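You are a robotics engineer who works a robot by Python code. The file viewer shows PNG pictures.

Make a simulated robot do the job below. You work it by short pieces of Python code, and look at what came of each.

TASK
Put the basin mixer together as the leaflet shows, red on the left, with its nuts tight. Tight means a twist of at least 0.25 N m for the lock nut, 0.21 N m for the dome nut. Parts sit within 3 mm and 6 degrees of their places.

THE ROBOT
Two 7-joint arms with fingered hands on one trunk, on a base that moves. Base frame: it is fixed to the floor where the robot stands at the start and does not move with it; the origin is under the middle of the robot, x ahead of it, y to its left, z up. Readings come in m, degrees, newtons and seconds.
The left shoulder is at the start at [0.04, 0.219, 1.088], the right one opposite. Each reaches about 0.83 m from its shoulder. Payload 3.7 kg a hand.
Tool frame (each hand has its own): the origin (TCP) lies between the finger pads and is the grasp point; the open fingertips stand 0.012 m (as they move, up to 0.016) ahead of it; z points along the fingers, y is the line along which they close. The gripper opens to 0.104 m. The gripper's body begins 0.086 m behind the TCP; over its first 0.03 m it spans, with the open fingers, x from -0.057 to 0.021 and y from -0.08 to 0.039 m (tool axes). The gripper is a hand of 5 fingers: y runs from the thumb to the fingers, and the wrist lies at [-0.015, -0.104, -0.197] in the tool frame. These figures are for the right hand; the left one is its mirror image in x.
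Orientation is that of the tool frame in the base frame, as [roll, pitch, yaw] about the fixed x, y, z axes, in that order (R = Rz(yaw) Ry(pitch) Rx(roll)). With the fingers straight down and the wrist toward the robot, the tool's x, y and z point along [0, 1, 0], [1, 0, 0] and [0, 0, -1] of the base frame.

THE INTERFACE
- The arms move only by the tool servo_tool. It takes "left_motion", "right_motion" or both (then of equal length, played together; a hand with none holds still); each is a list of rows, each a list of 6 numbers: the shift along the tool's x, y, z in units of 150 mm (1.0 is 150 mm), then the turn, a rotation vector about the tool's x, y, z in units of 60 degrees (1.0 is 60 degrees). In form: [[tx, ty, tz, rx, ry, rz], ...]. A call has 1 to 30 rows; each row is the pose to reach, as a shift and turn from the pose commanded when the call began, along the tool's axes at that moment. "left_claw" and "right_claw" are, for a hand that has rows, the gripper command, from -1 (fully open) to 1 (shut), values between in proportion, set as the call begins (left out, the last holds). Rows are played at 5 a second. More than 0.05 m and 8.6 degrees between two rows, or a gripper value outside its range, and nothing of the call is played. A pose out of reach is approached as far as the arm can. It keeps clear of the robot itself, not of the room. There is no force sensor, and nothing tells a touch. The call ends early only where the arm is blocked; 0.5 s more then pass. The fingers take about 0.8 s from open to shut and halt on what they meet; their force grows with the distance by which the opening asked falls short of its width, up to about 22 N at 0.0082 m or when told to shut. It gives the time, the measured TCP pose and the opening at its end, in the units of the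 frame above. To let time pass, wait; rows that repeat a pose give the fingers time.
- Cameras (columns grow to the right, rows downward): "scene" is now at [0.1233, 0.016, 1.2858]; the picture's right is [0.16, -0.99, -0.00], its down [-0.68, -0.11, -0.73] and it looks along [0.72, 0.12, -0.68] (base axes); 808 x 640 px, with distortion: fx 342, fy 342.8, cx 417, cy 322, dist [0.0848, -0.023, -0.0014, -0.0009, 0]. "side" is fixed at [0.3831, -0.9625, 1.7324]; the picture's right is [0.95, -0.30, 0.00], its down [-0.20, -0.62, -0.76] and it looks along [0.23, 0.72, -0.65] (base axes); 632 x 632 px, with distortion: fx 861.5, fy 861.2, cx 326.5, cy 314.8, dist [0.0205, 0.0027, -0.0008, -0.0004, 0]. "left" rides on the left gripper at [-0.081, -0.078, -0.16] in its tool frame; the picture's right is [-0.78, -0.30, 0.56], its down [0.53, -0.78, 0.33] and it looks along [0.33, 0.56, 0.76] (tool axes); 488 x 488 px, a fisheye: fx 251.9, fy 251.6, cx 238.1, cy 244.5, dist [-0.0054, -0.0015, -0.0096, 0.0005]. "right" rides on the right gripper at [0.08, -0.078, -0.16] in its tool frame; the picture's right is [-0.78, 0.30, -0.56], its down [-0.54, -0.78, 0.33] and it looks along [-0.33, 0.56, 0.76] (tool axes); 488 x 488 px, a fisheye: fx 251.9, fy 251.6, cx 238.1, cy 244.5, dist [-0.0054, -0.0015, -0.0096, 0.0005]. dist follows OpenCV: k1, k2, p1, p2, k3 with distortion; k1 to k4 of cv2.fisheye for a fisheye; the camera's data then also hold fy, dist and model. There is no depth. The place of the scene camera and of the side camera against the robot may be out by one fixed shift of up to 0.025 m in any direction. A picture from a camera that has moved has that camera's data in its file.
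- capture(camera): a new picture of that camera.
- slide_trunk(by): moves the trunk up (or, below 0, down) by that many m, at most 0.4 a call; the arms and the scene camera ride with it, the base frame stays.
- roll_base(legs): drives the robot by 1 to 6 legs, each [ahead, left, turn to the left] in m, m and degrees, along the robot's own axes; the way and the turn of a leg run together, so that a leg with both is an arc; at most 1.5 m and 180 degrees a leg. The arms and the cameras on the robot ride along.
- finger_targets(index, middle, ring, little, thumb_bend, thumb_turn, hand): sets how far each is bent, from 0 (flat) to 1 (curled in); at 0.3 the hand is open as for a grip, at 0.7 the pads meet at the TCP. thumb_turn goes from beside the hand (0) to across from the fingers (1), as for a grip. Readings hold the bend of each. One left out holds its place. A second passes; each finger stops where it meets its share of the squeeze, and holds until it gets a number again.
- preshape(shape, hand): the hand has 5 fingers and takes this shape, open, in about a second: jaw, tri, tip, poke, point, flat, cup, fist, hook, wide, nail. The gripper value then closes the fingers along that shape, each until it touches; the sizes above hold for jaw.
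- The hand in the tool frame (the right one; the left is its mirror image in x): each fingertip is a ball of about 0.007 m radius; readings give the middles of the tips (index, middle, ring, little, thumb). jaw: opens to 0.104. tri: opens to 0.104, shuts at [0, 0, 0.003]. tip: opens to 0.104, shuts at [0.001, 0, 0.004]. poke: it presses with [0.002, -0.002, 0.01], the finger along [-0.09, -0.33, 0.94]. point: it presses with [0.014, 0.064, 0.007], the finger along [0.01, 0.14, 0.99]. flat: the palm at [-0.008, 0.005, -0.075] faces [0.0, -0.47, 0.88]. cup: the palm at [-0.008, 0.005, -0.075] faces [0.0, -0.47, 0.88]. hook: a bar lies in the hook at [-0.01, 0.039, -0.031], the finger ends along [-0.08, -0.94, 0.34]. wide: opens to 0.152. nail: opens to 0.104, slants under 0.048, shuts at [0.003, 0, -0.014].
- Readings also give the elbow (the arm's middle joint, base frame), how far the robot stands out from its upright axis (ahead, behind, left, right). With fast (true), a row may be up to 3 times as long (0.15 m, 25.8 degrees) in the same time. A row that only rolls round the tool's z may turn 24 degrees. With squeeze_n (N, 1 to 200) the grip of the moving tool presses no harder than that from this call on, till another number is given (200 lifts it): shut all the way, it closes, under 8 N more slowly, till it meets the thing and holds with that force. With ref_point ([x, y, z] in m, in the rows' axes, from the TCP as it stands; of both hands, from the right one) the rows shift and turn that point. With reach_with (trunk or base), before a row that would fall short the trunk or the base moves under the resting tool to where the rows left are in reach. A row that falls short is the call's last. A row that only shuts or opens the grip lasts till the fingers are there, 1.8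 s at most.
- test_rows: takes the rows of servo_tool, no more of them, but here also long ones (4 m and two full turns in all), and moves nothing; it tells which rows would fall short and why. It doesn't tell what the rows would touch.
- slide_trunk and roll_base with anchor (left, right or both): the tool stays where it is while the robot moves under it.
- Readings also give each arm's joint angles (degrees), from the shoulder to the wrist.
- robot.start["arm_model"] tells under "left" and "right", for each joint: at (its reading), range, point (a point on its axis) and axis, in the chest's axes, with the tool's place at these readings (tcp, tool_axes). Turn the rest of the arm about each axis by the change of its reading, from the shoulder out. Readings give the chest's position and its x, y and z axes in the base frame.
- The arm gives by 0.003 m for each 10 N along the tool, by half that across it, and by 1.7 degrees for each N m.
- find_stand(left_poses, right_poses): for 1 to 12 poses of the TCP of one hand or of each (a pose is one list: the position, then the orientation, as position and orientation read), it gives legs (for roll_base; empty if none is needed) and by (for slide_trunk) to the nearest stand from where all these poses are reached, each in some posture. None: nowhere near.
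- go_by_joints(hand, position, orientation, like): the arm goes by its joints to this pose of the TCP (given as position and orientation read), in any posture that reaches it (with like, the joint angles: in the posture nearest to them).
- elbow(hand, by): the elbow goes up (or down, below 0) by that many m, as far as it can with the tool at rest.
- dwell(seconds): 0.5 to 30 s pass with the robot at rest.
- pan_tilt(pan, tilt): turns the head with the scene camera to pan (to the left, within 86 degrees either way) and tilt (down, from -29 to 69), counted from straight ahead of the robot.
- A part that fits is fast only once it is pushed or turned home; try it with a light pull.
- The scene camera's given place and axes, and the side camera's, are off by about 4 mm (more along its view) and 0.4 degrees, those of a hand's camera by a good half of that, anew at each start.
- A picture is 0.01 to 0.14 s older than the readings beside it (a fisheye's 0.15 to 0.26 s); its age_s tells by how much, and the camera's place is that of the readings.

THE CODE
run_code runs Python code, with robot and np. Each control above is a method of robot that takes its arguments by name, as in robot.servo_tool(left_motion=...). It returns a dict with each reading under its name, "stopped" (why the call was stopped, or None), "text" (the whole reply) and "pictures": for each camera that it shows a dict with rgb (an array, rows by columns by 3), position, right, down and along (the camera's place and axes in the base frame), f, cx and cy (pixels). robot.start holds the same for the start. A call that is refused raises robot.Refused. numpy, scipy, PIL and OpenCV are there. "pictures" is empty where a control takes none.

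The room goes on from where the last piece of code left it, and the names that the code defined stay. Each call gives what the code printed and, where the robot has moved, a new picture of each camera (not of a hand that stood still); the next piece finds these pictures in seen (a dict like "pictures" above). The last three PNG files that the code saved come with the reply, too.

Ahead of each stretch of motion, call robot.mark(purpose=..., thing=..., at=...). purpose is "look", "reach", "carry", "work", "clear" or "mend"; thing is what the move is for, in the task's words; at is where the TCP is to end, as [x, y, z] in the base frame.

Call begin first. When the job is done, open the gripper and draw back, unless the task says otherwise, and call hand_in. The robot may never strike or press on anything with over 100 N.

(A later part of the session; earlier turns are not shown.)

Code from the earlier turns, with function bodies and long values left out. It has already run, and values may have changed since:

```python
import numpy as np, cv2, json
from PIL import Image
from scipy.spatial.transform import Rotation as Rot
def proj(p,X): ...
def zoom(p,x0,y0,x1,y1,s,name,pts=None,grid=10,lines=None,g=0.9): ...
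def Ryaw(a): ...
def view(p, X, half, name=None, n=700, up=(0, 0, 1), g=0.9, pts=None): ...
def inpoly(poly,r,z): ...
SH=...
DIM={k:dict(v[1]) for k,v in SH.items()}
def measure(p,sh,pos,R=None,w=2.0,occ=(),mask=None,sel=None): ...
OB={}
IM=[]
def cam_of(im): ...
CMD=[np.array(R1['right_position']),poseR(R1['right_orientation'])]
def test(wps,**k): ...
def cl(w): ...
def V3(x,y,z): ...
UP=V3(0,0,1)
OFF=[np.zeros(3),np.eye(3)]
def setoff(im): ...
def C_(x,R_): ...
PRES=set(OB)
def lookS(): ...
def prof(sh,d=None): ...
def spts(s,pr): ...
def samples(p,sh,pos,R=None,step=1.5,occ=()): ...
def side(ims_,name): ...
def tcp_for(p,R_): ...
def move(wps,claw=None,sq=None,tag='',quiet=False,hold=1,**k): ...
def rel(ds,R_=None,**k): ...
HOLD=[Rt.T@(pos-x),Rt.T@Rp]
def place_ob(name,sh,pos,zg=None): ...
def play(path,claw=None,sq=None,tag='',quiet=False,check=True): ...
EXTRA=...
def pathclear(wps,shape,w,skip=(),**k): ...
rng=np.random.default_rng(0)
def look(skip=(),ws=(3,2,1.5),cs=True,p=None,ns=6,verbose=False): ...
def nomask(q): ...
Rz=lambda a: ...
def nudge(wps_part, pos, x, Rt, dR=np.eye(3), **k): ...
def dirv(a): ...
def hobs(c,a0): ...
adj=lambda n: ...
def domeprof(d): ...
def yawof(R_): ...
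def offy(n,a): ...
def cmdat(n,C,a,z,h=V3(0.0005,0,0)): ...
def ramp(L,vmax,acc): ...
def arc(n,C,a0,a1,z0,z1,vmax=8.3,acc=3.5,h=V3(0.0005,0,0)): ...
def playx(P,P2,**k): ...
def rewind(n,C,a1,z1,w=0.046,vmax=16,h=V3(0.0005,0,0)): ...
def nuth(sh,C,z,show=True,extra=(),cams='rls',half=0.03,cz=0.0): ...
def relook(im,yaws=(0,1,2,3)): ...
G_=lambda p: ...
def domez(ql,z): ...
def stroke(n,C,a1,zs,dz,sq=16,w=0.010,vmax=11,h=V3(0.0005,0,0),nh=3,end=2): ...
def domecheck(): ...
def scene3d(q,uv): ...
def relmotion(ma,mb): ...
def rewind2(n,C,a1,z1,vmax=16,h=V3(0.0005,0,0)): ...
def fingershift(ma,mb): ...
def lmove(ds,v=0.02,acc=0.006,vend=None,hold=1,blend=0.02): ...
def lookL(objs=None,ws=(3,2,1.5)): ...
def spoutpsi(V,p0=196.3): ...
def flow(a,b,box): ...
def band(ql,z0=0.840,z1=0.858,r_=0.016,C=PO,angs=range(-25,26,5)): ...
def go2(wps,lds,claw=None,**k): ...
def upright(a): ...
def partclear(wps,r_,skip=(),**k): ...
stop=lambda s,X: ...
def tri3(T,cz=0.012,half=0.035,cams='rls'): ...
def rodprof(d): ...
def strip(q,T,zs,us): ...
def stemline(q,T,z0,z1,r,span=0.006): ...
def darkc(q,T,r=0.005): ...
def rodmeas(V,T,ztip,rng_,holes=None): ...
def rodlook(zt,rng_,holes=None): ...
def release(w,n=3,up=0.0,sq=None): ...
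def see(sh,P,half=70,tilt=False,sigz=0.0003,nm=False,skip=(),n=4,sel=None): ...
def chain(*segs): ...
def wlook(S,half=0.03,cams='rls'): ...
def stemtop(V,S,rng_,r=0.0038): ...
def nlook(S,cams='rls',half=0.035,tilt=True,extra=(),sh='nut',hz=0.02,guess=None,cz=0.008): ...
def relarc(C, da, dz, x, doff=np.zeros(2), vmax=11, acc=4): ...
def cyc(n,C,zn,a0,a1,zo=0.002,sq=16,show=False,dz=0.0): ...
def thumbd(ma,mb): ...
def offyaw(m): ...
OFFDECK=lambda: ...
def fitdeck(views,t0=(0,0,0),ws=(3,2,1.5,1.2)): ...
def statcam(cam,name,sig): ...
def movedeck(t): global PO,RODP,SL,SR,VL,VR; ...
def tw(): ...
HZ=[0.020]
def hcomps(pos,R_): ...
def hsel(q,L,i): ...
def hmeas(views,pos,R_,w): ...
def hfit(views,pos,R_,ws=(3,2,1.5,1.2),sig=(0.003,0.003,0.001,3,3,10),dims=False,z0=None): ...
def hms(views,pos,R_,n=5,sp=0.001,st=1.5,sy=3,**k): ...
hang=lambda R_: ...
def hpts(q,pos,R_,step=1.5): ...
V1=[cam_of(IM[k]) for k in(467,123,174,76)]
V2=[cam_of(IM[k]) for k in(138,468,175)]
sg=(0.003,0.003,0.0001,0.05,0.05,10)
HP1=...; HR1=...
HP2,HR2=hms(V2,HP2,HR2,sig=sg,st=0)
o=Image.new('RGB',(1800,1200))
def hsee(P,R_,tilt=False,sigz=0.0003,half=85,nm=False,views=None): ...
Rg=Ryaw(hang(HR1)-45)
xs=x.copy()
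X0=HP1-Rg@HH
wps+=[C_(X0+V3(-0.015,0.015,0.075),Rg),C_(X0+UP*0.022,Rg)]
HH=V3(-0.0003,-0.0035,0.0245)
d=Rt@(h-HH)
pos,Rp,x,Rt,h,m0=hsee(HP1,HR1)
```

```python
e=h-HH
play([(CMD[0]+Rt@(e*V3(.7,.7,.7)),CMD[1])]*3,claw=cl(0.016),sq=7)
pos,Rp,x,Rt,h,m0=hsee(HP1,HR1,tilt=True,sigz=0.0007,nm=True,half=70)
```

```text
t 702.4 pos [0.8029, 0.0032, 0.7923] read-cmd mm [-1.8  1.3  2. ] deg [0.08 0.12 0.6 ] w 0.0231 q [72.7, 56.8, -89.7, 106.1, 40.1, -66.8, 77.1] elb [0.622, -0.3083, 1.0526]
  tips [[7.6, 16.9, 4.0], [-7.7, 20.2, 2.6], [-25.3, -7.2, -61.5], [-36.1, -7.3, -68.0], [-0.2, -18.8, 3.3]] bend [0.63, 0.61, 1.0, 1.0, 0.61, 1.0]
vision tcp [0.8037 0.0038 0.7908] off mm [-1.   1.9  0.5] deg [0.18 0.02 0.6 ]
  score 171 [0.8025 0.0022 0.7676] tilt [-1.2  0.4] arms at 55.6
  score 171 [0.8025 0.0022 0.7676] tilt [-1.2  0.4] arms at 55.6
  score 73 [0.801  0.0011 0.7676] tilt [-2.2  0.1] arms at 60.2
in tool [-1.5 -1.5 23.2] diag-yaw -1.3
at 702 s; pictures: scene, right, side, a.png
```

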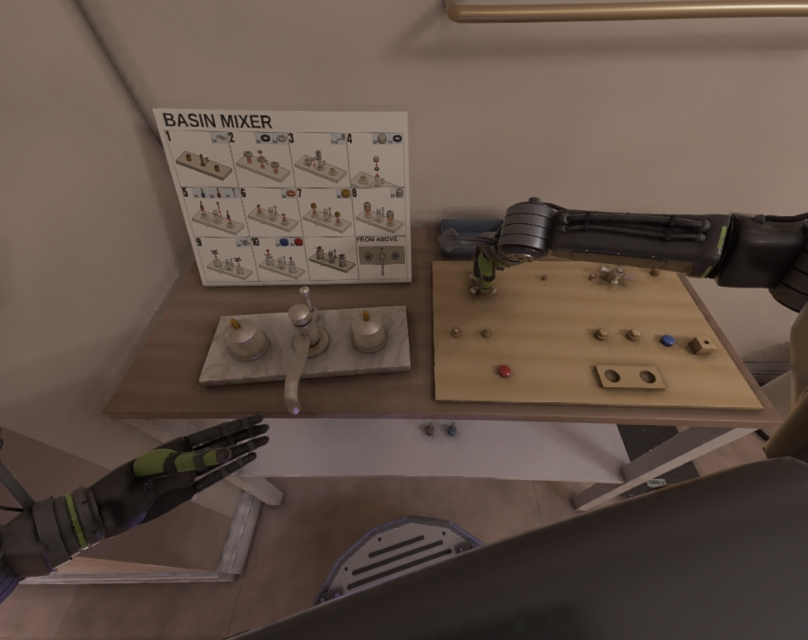

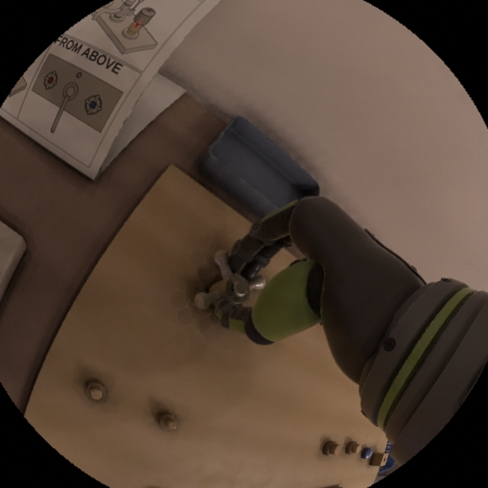

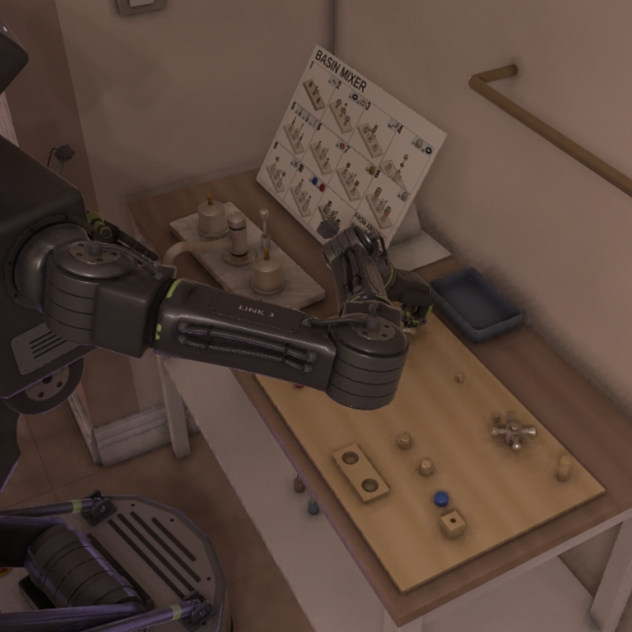

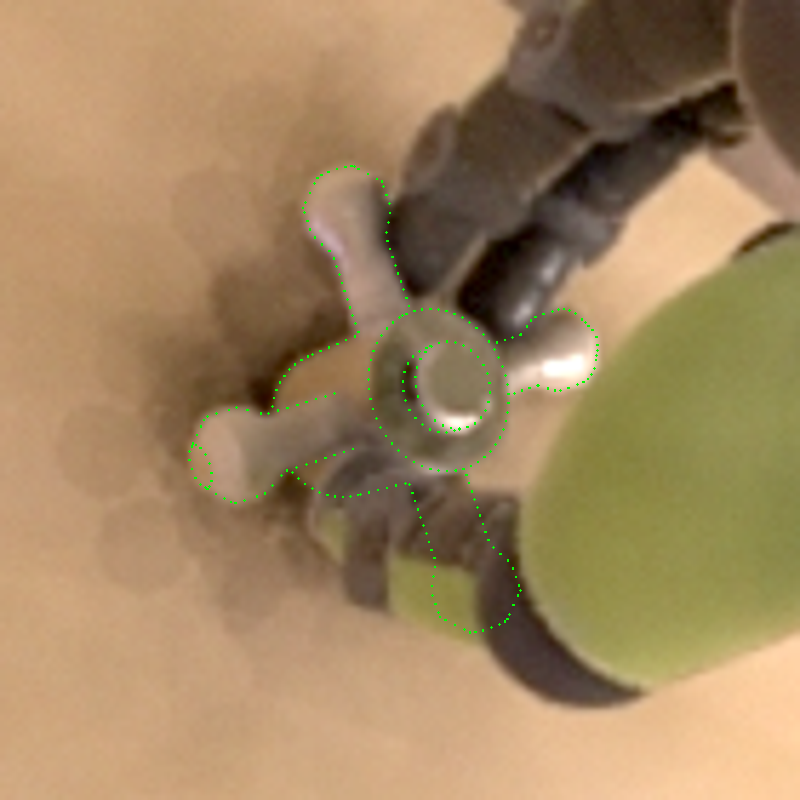

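```python
HOLD[0]=h.copy(); HOLD[1]=Rt.T@Rp
EXTRA.pop('h1')
PSI=DIM['deck']['psi']*0.2; print(PSI)
def hposeR(a):
    R_=upright(a); e=(PSI-hang(R_@HOLD[1])+45)%90-45; return Rz(e)@R_
St=V3(0.5735,0.3822,0.8543)
robot.mark(purpose='carry',thing='first cross handle',at=[St[0],St[1],0.86])
p0=CMD[0].copy(); R0=CMD[1].copy()
wps=[C_(x+V3(-0.01,0.01,0.08),Ryaw(17))]
OFF[0]=V3(-0.0042,-0.0003,0.0012); OFF[1]=Rz(0.5)
Ru=hposeR(62); X1=tcp_for(St+UP*0.005,Ru); print(yawof(Ru))
wps+=[C_(V3(0.675,0.21,0.92),Ryaw(45)),C_(X1+V3(0.006,-0.012,0.034),Ru),C_(X1,Ru)]
w_=[(p+OFF[0],OFF[1]@R_) for p,R_ in wps]; pathclear(w_,'tri',0.025); partclear(w_,0.033)
P=chain(([(p0+UP*0.012,R0)],dict(v=0.006,acc=0.003,vend=0.02)),(wps,dict(v=0.035,acc=0.008,vend=0.005)))
play(P+P[-1:]*2)
def hlook(S,cams='rls',half=0.045,cz=0.012,n=4,guess=None,R0=None,stem=True):
    m=look(); x,Rt=setoff(m); V=dict(r=cam_of(m),l=cam_of(lookL()),s=cam_of(lookS()))
    g=x+Rt@HOLD[0] if guess is None else guess
    pos,Rp=hms([nomask(V[k]) for k in cams],g,Rt@HOLD[1] if R0 is None else R0,n=n,sp=0.0008,st=1.5,sy=2,sig=(0.003,0.003,0.0015,4,4,6),ws=(2.5,2,1.5,1.2))
    print('base-S',((pos-S)*1e3).round(2),'by hand',((g-S)*1e3).round(2),'in tool',(Rt.T@(pos-x)*1e3).round(1),'arms-deck %.1f'%((hang(Rp)-PSI+45)%90-45))
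    ax=np.array([S+UP*z for z in np.arange(-0.02,0.001,0.002)])
    side([view(V[k],pos+UP*cz,half,None,620,g=0.6,pts=np.vstack([hpts(V[k],pos,Rp)]+([ax] if stem else []))) for k in 'rls'],'a.png'); return pos,Rp,x,Rt,V
pos,Rp,x,Rt,V=hlook(St)
```

```text
16.375593051981802
62.71831241046262
path clearance (20.4, 'cL') at [0.5776 0.3848 0.8813] 66 67
part clearance (5.0, 'cL')
t 708.3 pos [0.573, 0.3835, 0.8846] read-cmd mm [-4.6 -1.3  3.3] deg [ 0.1  -0.1   0.39] w 0.023 q [84.2, -0.6, -87.2, 80.9, 57.0, -66.8, 51.3] elb [0.6147, -0.0035, 1.078]
  tips [[7.6, 16.9, 4.0], [-7.7, 20.2, 2.6], [-25.1, -4.4, -66.1], [-37.9, -5.4, -69.1], [-0.2, -18.8, 3.3]] bend [0.63, 0.61, 1.0, 1.0, 0.61, 1.0]
vision tcp [0.5721 0.3839 0.883 ] off mm [-5.5 -0.9  1.7] deg [-0.05  0.    0.52]
  score 332 [0.5721 0.3818 0.8603] tilt [-0.1  0. ] arms at 17.2
  score 332 [0.5721 0.3818 0.8603] tilt [-0.1  0. ] arms at 17.2
  score 332 [0.5721 0.3818 0.8603] tilt [-0.1  0. ] arms at 17.2
base-S [-1.43 -0.35  6.03] by hand [-1.33 -0.57  5.52] in tool [-1.3 -1.4 22.7] arms-deck 0.8
at 708 s; pictures: scene, right, side, a.png
```

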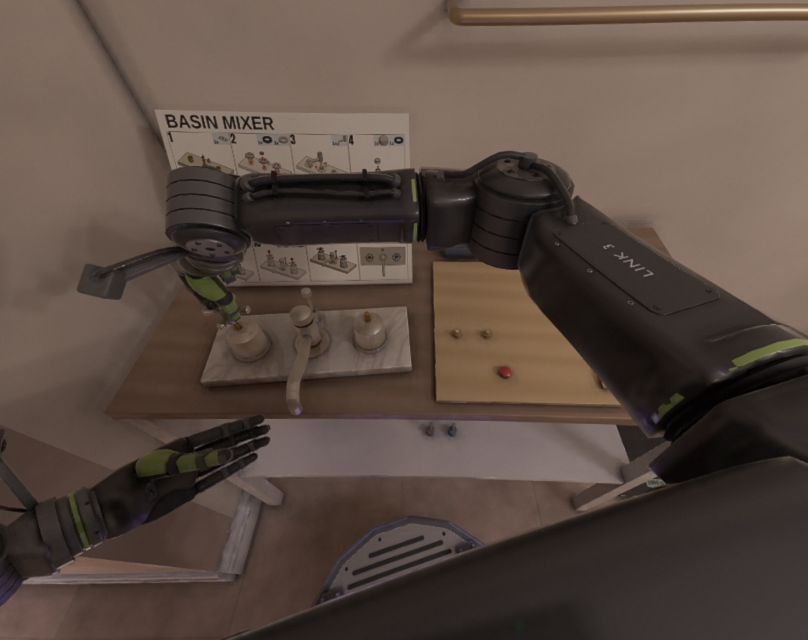

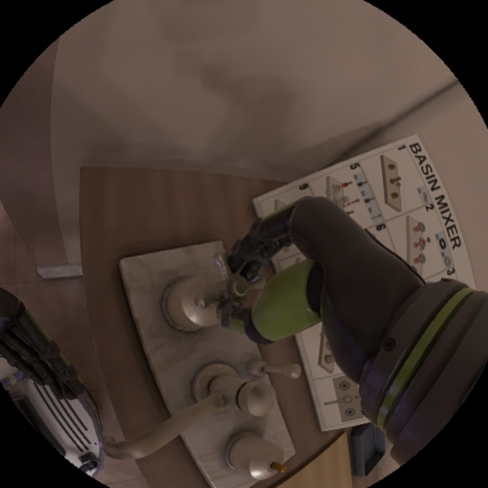

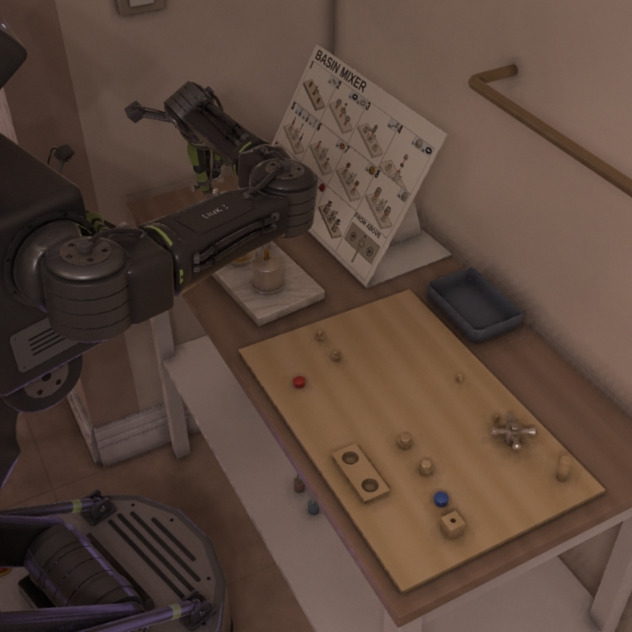

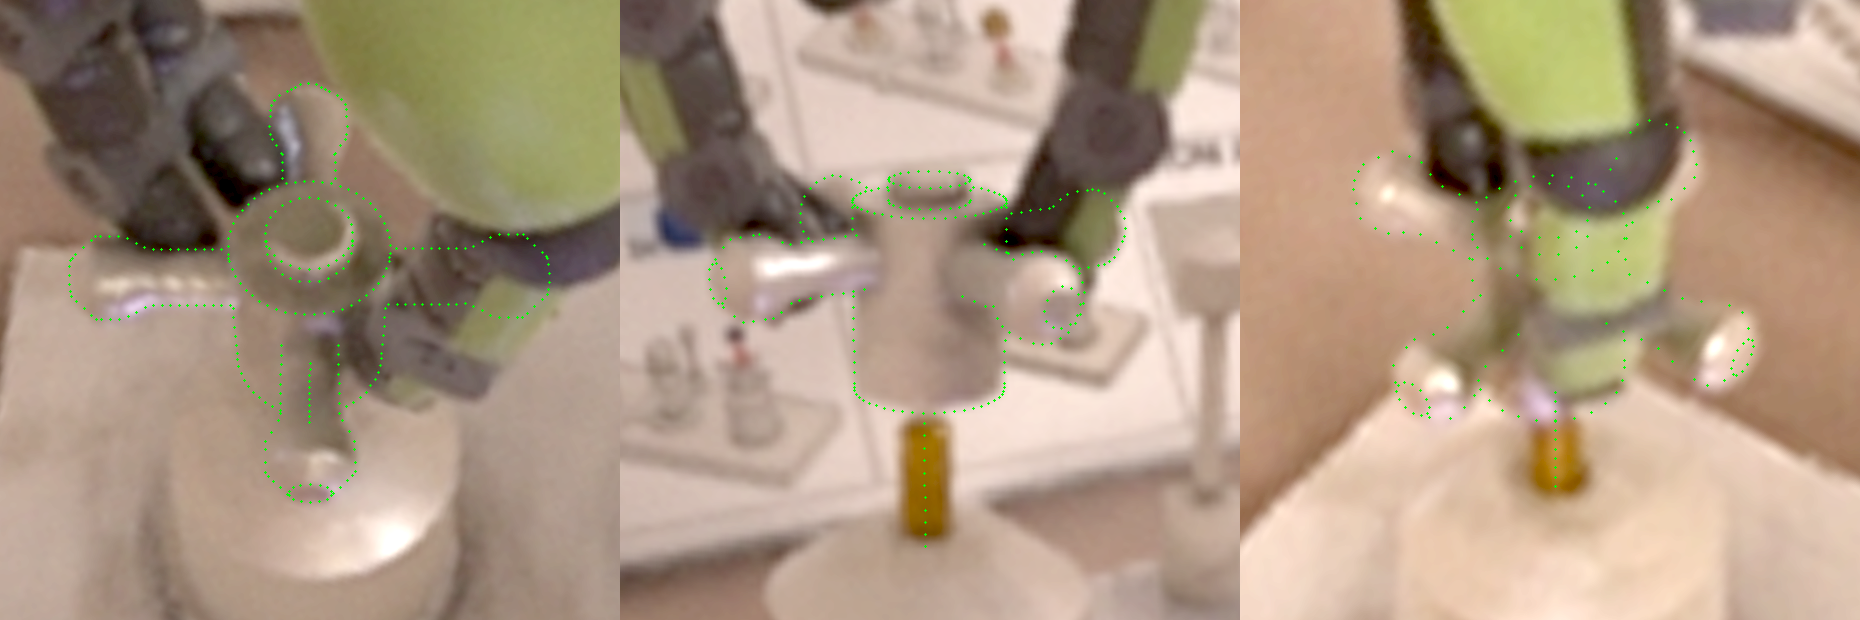

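```python
HOLD[0]=Rt.T@(pos-x); HOLD[1]=Rt.T@Rp
St=V3(0.5737,0.3821,0.8543)
nudge([St+V3(-0.0002,0,0.002)],pos,x,Rt,dR=Rz(-0.6),v=0.002,acc=0.001,hold=2)
pos,Rp,x,Rt,V=hlook(St)
e=(pos-St)*V3(1,1,0)
if np.linalg.norm(e)<0.001:
    rel([-e*0.7-UP*0.0005,-e*0.7-UP*0.006],v=0.002,acc=0.0008,blend=0.001,hold=2)
    pos,Rp,x,Rt,V=hlook(St)
```

```text
t 709.6 pos [0.5746, 0.3837, 0.8813] read-cmd mm [-4.5 -1.3  4. ] deg [-0.17  0.04  0.4 ] w 0.023 q [83.7, -0.7, -87.5, 80.4, 56.5, -66.6, 51.5] elb [0.6152, -0.0005, 1.0754]
  tips [[7.6, 16.9, 4.0], [-7.7, 20.2, 2.6], [-25.1, -4.4, -66.1], [-37.9, -5.4, -69.1], [-0.2, -18.8, 3.3]] bend [0.63, 0.61, 1.0, 1.0, 0.61, 1.0]
vision tcp [0.5739 0.384  0.88  ] off mm [-5.1 -1.   2.7] deg [-0.12  0.07  0.56]
  score 347 [0.5743 0.3817 0.8565] tilt [-0.4  0.3] arms at 16.2
  score 346 [0.5743 0.3817 0.8564] tilt [-0.4  0.3] arms at 16.2
  score 346 [0.5743 0.3817 0.8564] tilt [-0.4  0.3] arms at 16.2
base-S [ 0.63 -0.43  2.15] by hand [ 0.2  -0.18  2.99] in tool [-1.8 -1.4 23.5] arms-deck -0.1
t 711.3 pos [0.5731, 0.3854, 0.8747] read-cmd mm [-5.5  0.1  3.4] deg [0.06 0.03 0.5 ] w 0.0235 q [83.2, -0.9, -87.8, 80.2, 55.9, -66.3, 51.7] elb [0.6131, 0.0003, 1.0728]
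  tips [[9.2, 16.2, 3.7], [-7.9, 17.8, 2.9], [-25.1, -4.4, -66.1], [-37.9, -5.4, -69.1], [0.9, -18.3, 3.5]] bend [0.63, 0.62, 1.0, 1.0, 0.61, 1.0]
vision tcp [0.5731 0.3845 0.8736] off mm [-5.5 -0.8  2.4] deg [-0.18  0.08  0.6 ]
  score 356 [0.5725 0.3819 0.851 ] tilt [-0.3  0.1] arms at 15.9
  score 356 [0.5725 0.3819 0.851 ] tilt [-0.3  0.1] arms at 15.9
  score 356 [0.5726 0.3819 0.851 ] tilt [-0.3  0.1] arms at 16.0
base-S [-1.15 -0.18 -3.27] by hand [-0.66  0.26 -3.33] in tool [-1.  -2.  22.6] arms-deck -0.4
at 711 s; pictures: scene, right, side, a.png
```

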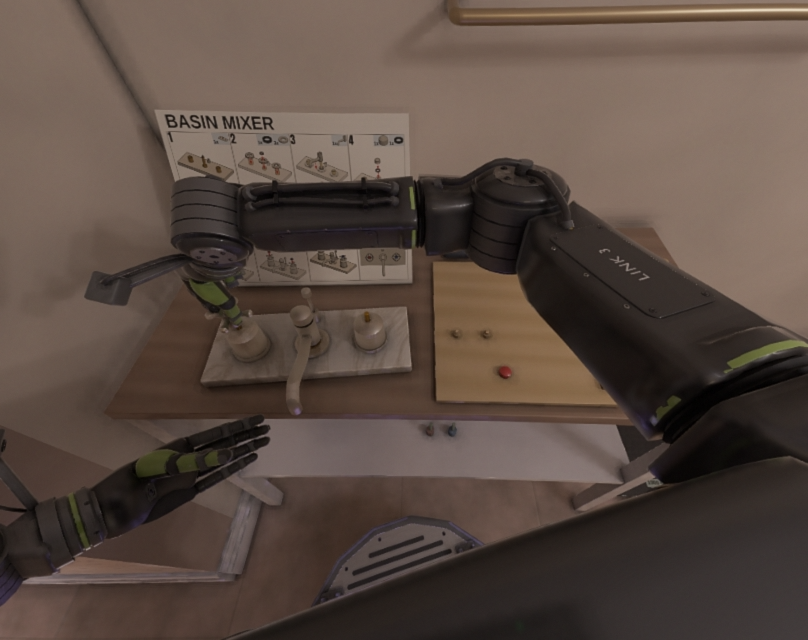

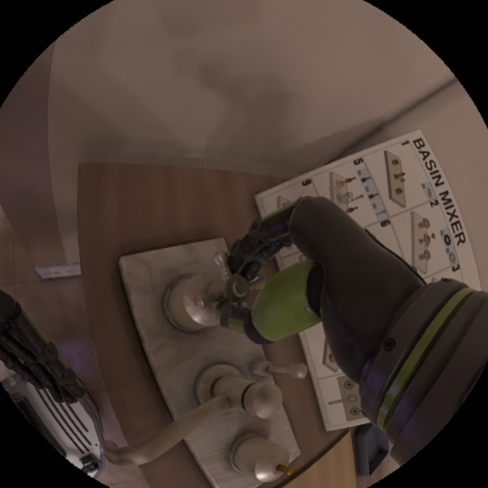

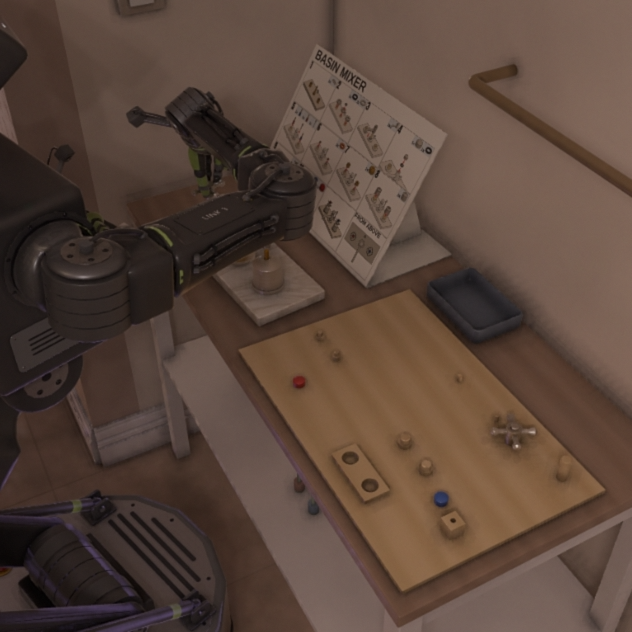

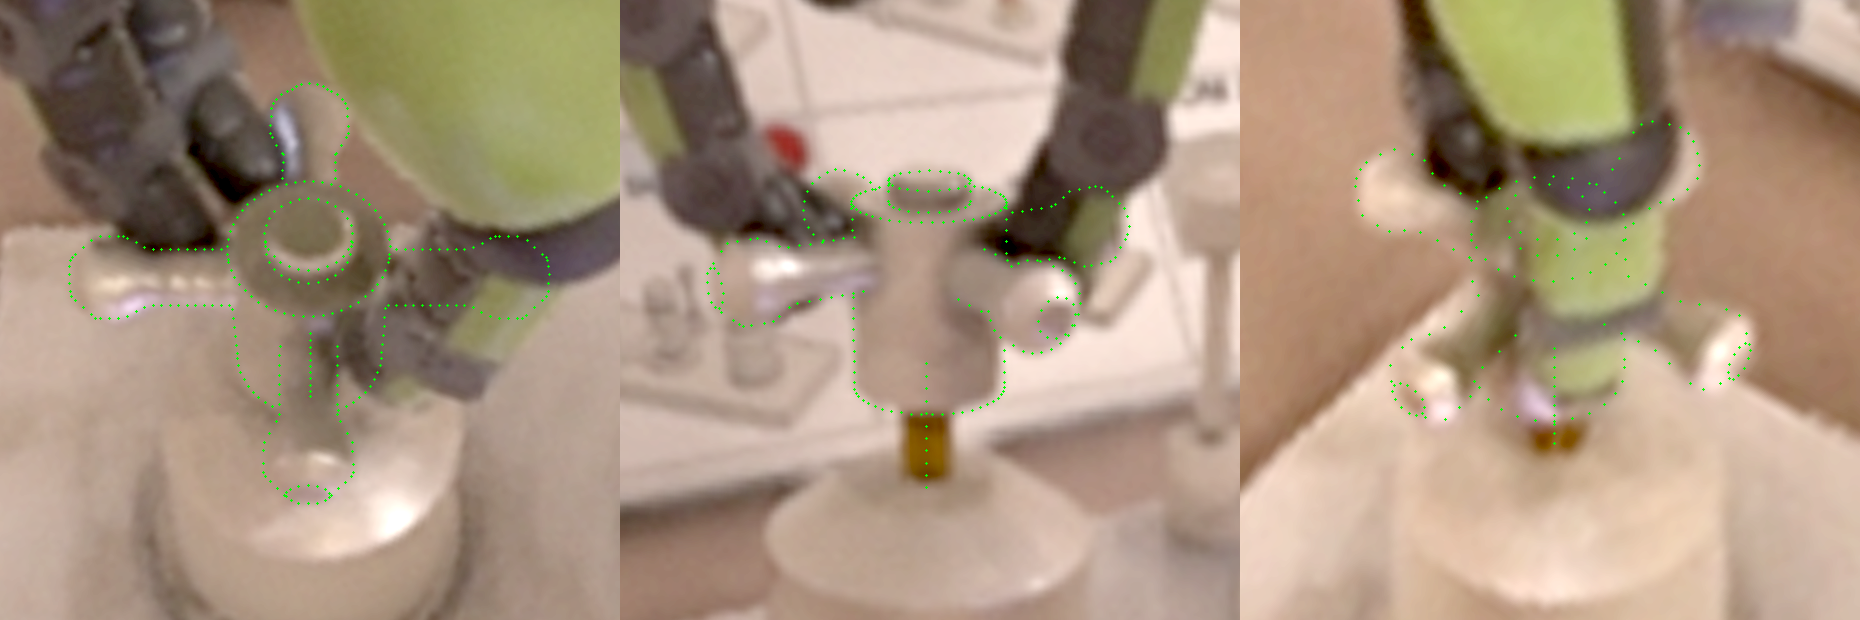

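```python
import inspect
robot.mark(purpose='carry',thing='left cross handle',at=[float(v) for v in x+V3(0.0007,0,-0.0143)])
r=rel([V3(0.0007,0.0001,-0.002),V3(0.0007,0.0001,-0.010)],v=0.02,hold=2)
pos,Rp,x,Rt,V=hlook(St)
```

```text
t 712.2 pos [0.5762, 0.384, 0.8643] read-cmd mm [-3.1 -1.4  3. ] deg [-0.08 -0.01  0.5 ] w 0.0236 q [82.1, -0.9, -88.3, 79.7, 55.1, -65.4, 51.7] elb [0.6124, -0.0018, 1.0632]
  tips [[8.8, 16.3, 2.6], [-7.9, 17.8, 2.9], [-25.1, -4.4, -66.1], [-37.9, -5.4, -69.1], [0.9, -18.3, 3.5]] bend [0.64, 0.62, 1.0, 1.0, 0.61, 1.0]
vision tcp [0.5736 0.3848 0.8648] off mm [-5.7 -0.6  3.6] deg [-0.13  0.18  0.57]
  score 321 [0.5733 0.3826 0.8414] tilt [ 0.6 -1.1] arms at 15.7
  score 319 [0.5732 0.3826 0.8413] tilt [ 0.7 -1.2] arms at 15.7
  score 270 [0.5742 0.3821 0.8412] tilt [1.  0.2] arms at 16.5
base-S [ -0.44   0.5  -12.92] by hand [ -0.15   0.59 -12.13] in tool [-1.1 -1.6 23.5] arms-deck -0.7
at 712 s; pictures: scene, right, side, a.png
```

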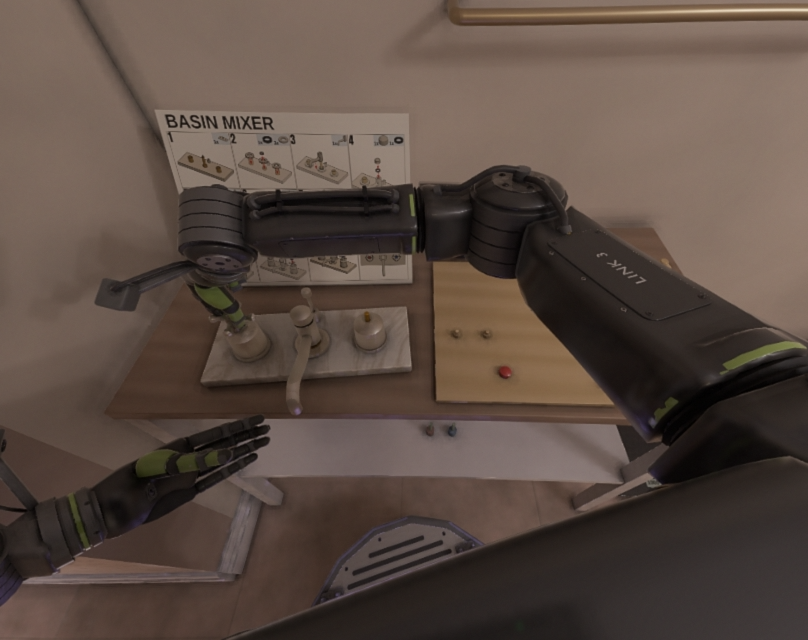

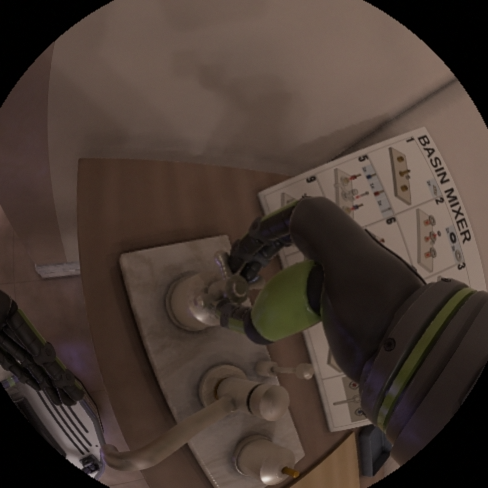

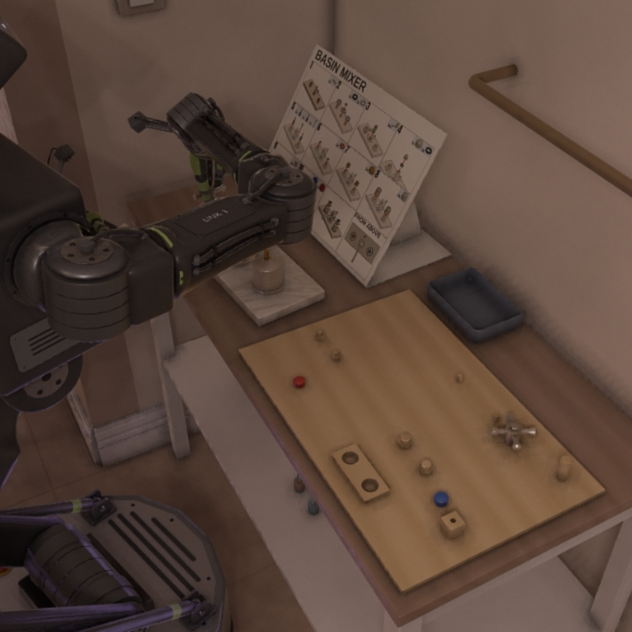

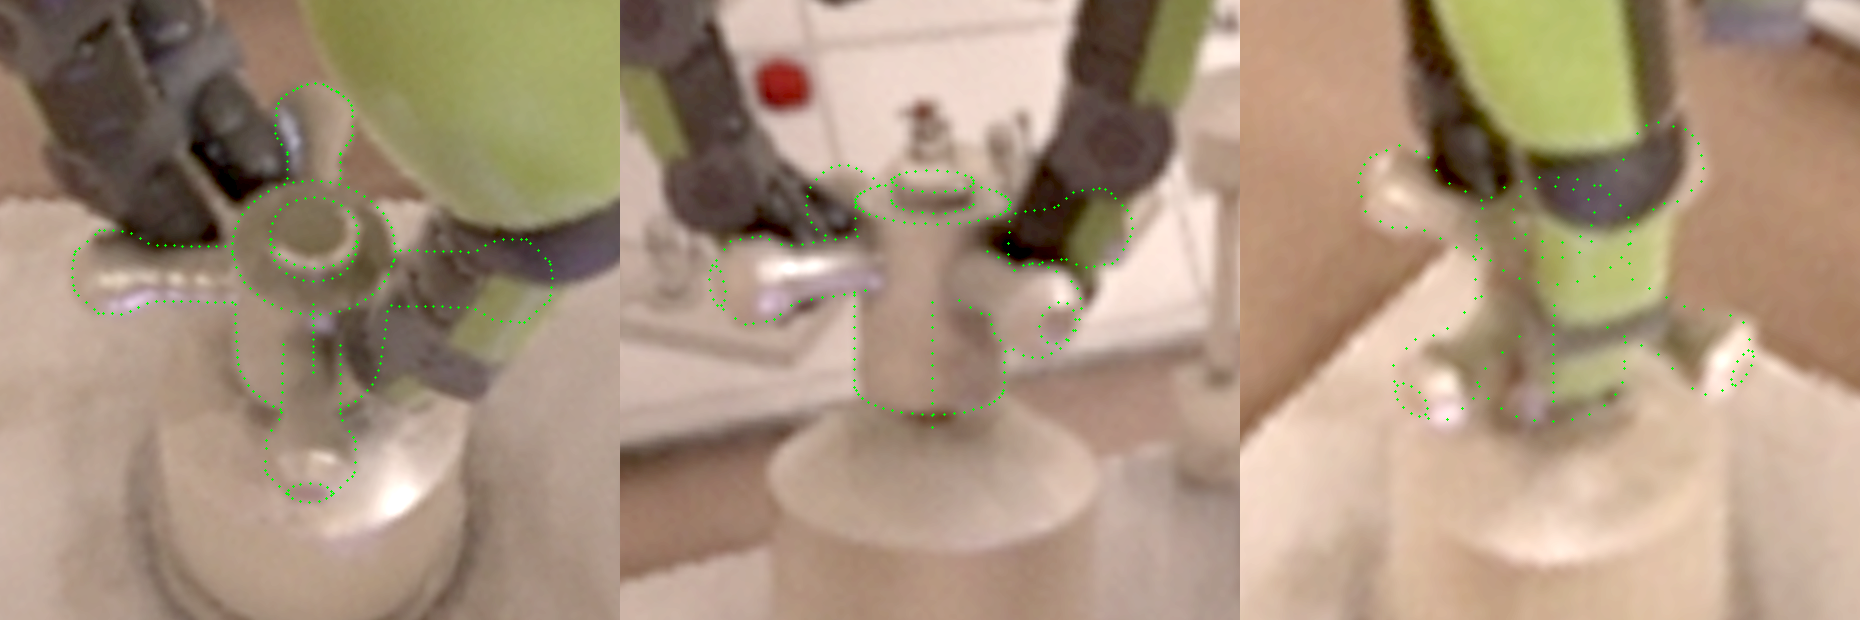

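```python
robot.mark(purpose='work',thing='left cross handle',at=[float(v) for v in x+V3(0,0,-0.004)])
r=rel([V3(0,0,-0.0045)],v=0.01,hold=2)
pos,Rp,x,Rt,V=hlook(St)
```

```text
t 712.9 pos [0.5745, 0.3837, 0.8623] read-cmd mm [-4.8 -1.7  5.5] deg [ 0.01 -0.05  0.5 ] w 0.0239 q [81.8, -0.9, -88.5, 79.6, 54.7, -65.1, 51.7] elb [0.6134, -0.0005, 1.0639]
  tips [[8.5, 15.4, 2.9], [-7.9, 17.8, 2.9], [-25.1, -4.4, -66.1], [-37.9, -5.4, -69.1], [0.9, -18.3, 3.5]] bend [0.64, 0.62, 1.0, 1.0, 0.61, 1.0]
vision tcp [0.5748 0.3843 0.8604] off mm [-4.5 -1.1  3.7] deg [-0.17  0.16  0.62]
  score 337 [0.5733 0.382  0.8387] tilt [ 0.6 -0.6] arms at 14.9
  score 337 [0.5733 0.382  0.8387] tilt [ 0.6 -0.6] arms at 14.9
  score 332 [0.5733 0.382  0.8387] tilt [ 0.7 -0.6] arms at 15.0
base-S [ -0.36  -0.11 -15.6 ] by hand [  1.06   0.08 -16.53] in tool [-0.1 -2.3 21.8] arms-deck -1.4
at 713 s; pictures: scene, side, a.png
```

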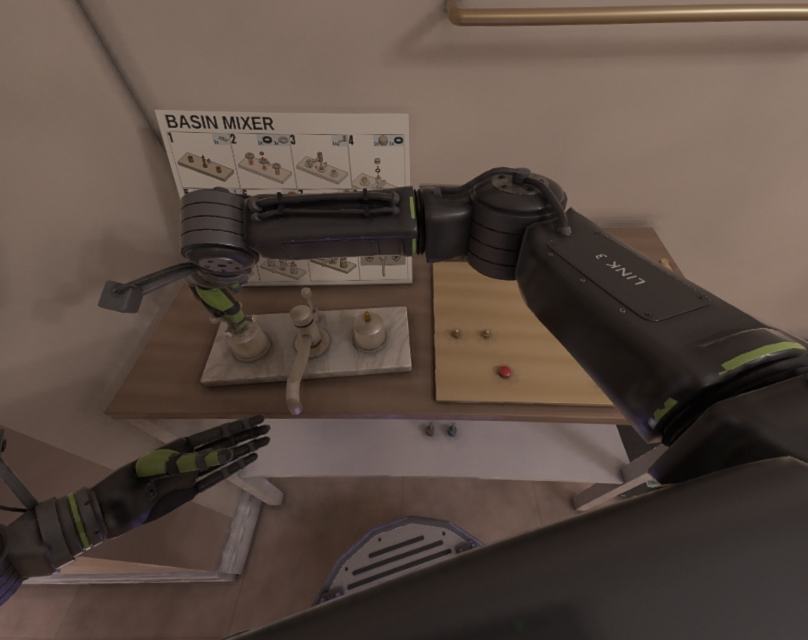

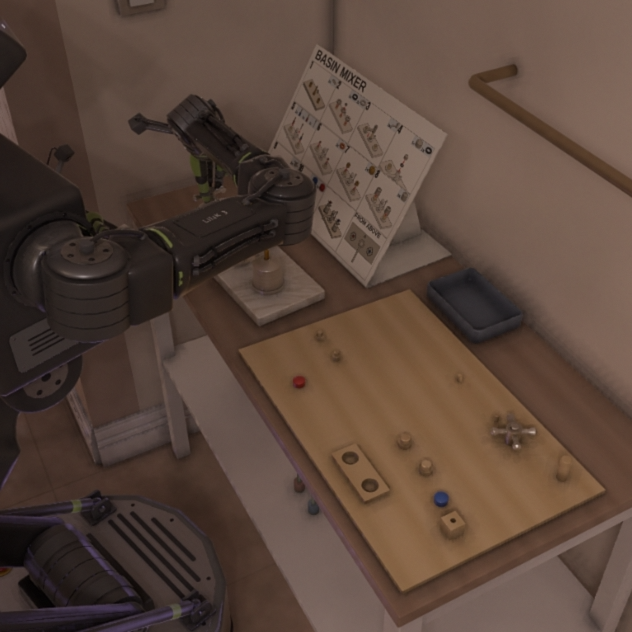

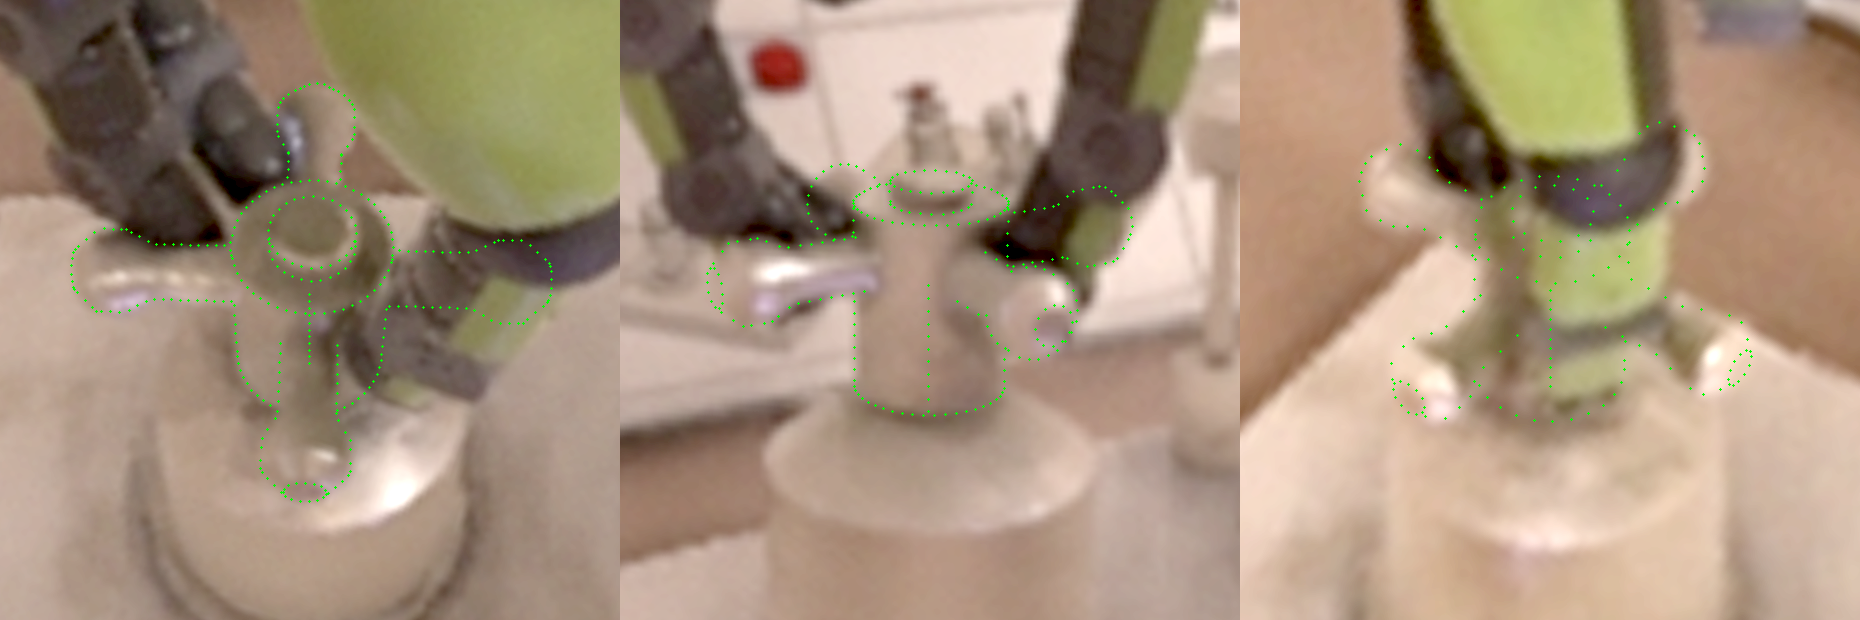

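```python
r=rel([V3(-0.0003,0,-0.003)],v=0.01,hold=2)
pos,Rp,x,Rt,V=hlook(St,guess=pos-UP*0.0005,R0=Rp)
```

```text
t 713.6 pos [0.5738, 0.3848, 0.8582] read-cmd mm [-5.2 -0.6  4.4] deg [ 0.01 -0.05  0.4 ] w 0.0231 q [81.5, -0.9, -88.7, 79.5, 54.4, -65.0, 51.9] elb [0.6154, 0.0007, 1.0604]
  tips [[8.0, 14.6, 3.1], [-8.3, 17.1, 2.3], [-25.1, -4.4, -66.1], [-37.9, -5.4, -69.1], [0.4, -18.5, 1.6]] bend [0.64, 0.63, 1.0, 1.0, 0.61, 1.0]
vision tcp [0.5744 0.3838 0.8571] off mm [-4.6 -1.6  3.3] deg [-0.17  0.02  0.49]
  score 353 [0.5737 0.3823 0.8387] tilt [-0.1 -1.6] arms at 15.5
  score 353 [0.5737 0.3823 0.8387] tilt [-0.1 -1.6] arms at 15.5
  score 353 [0.5737 0.3824 0.8387] tilt [-0.1 -1.6] arms at 15.5
base-S [ -0.01   0.25 -15.65] by hand [ -0.36  -0.11 -16.1 ] in tool [-0.3 -1.2 18.4] arms-deck -0.9
at 714 s; pictures: scene, right, side, a.png
```

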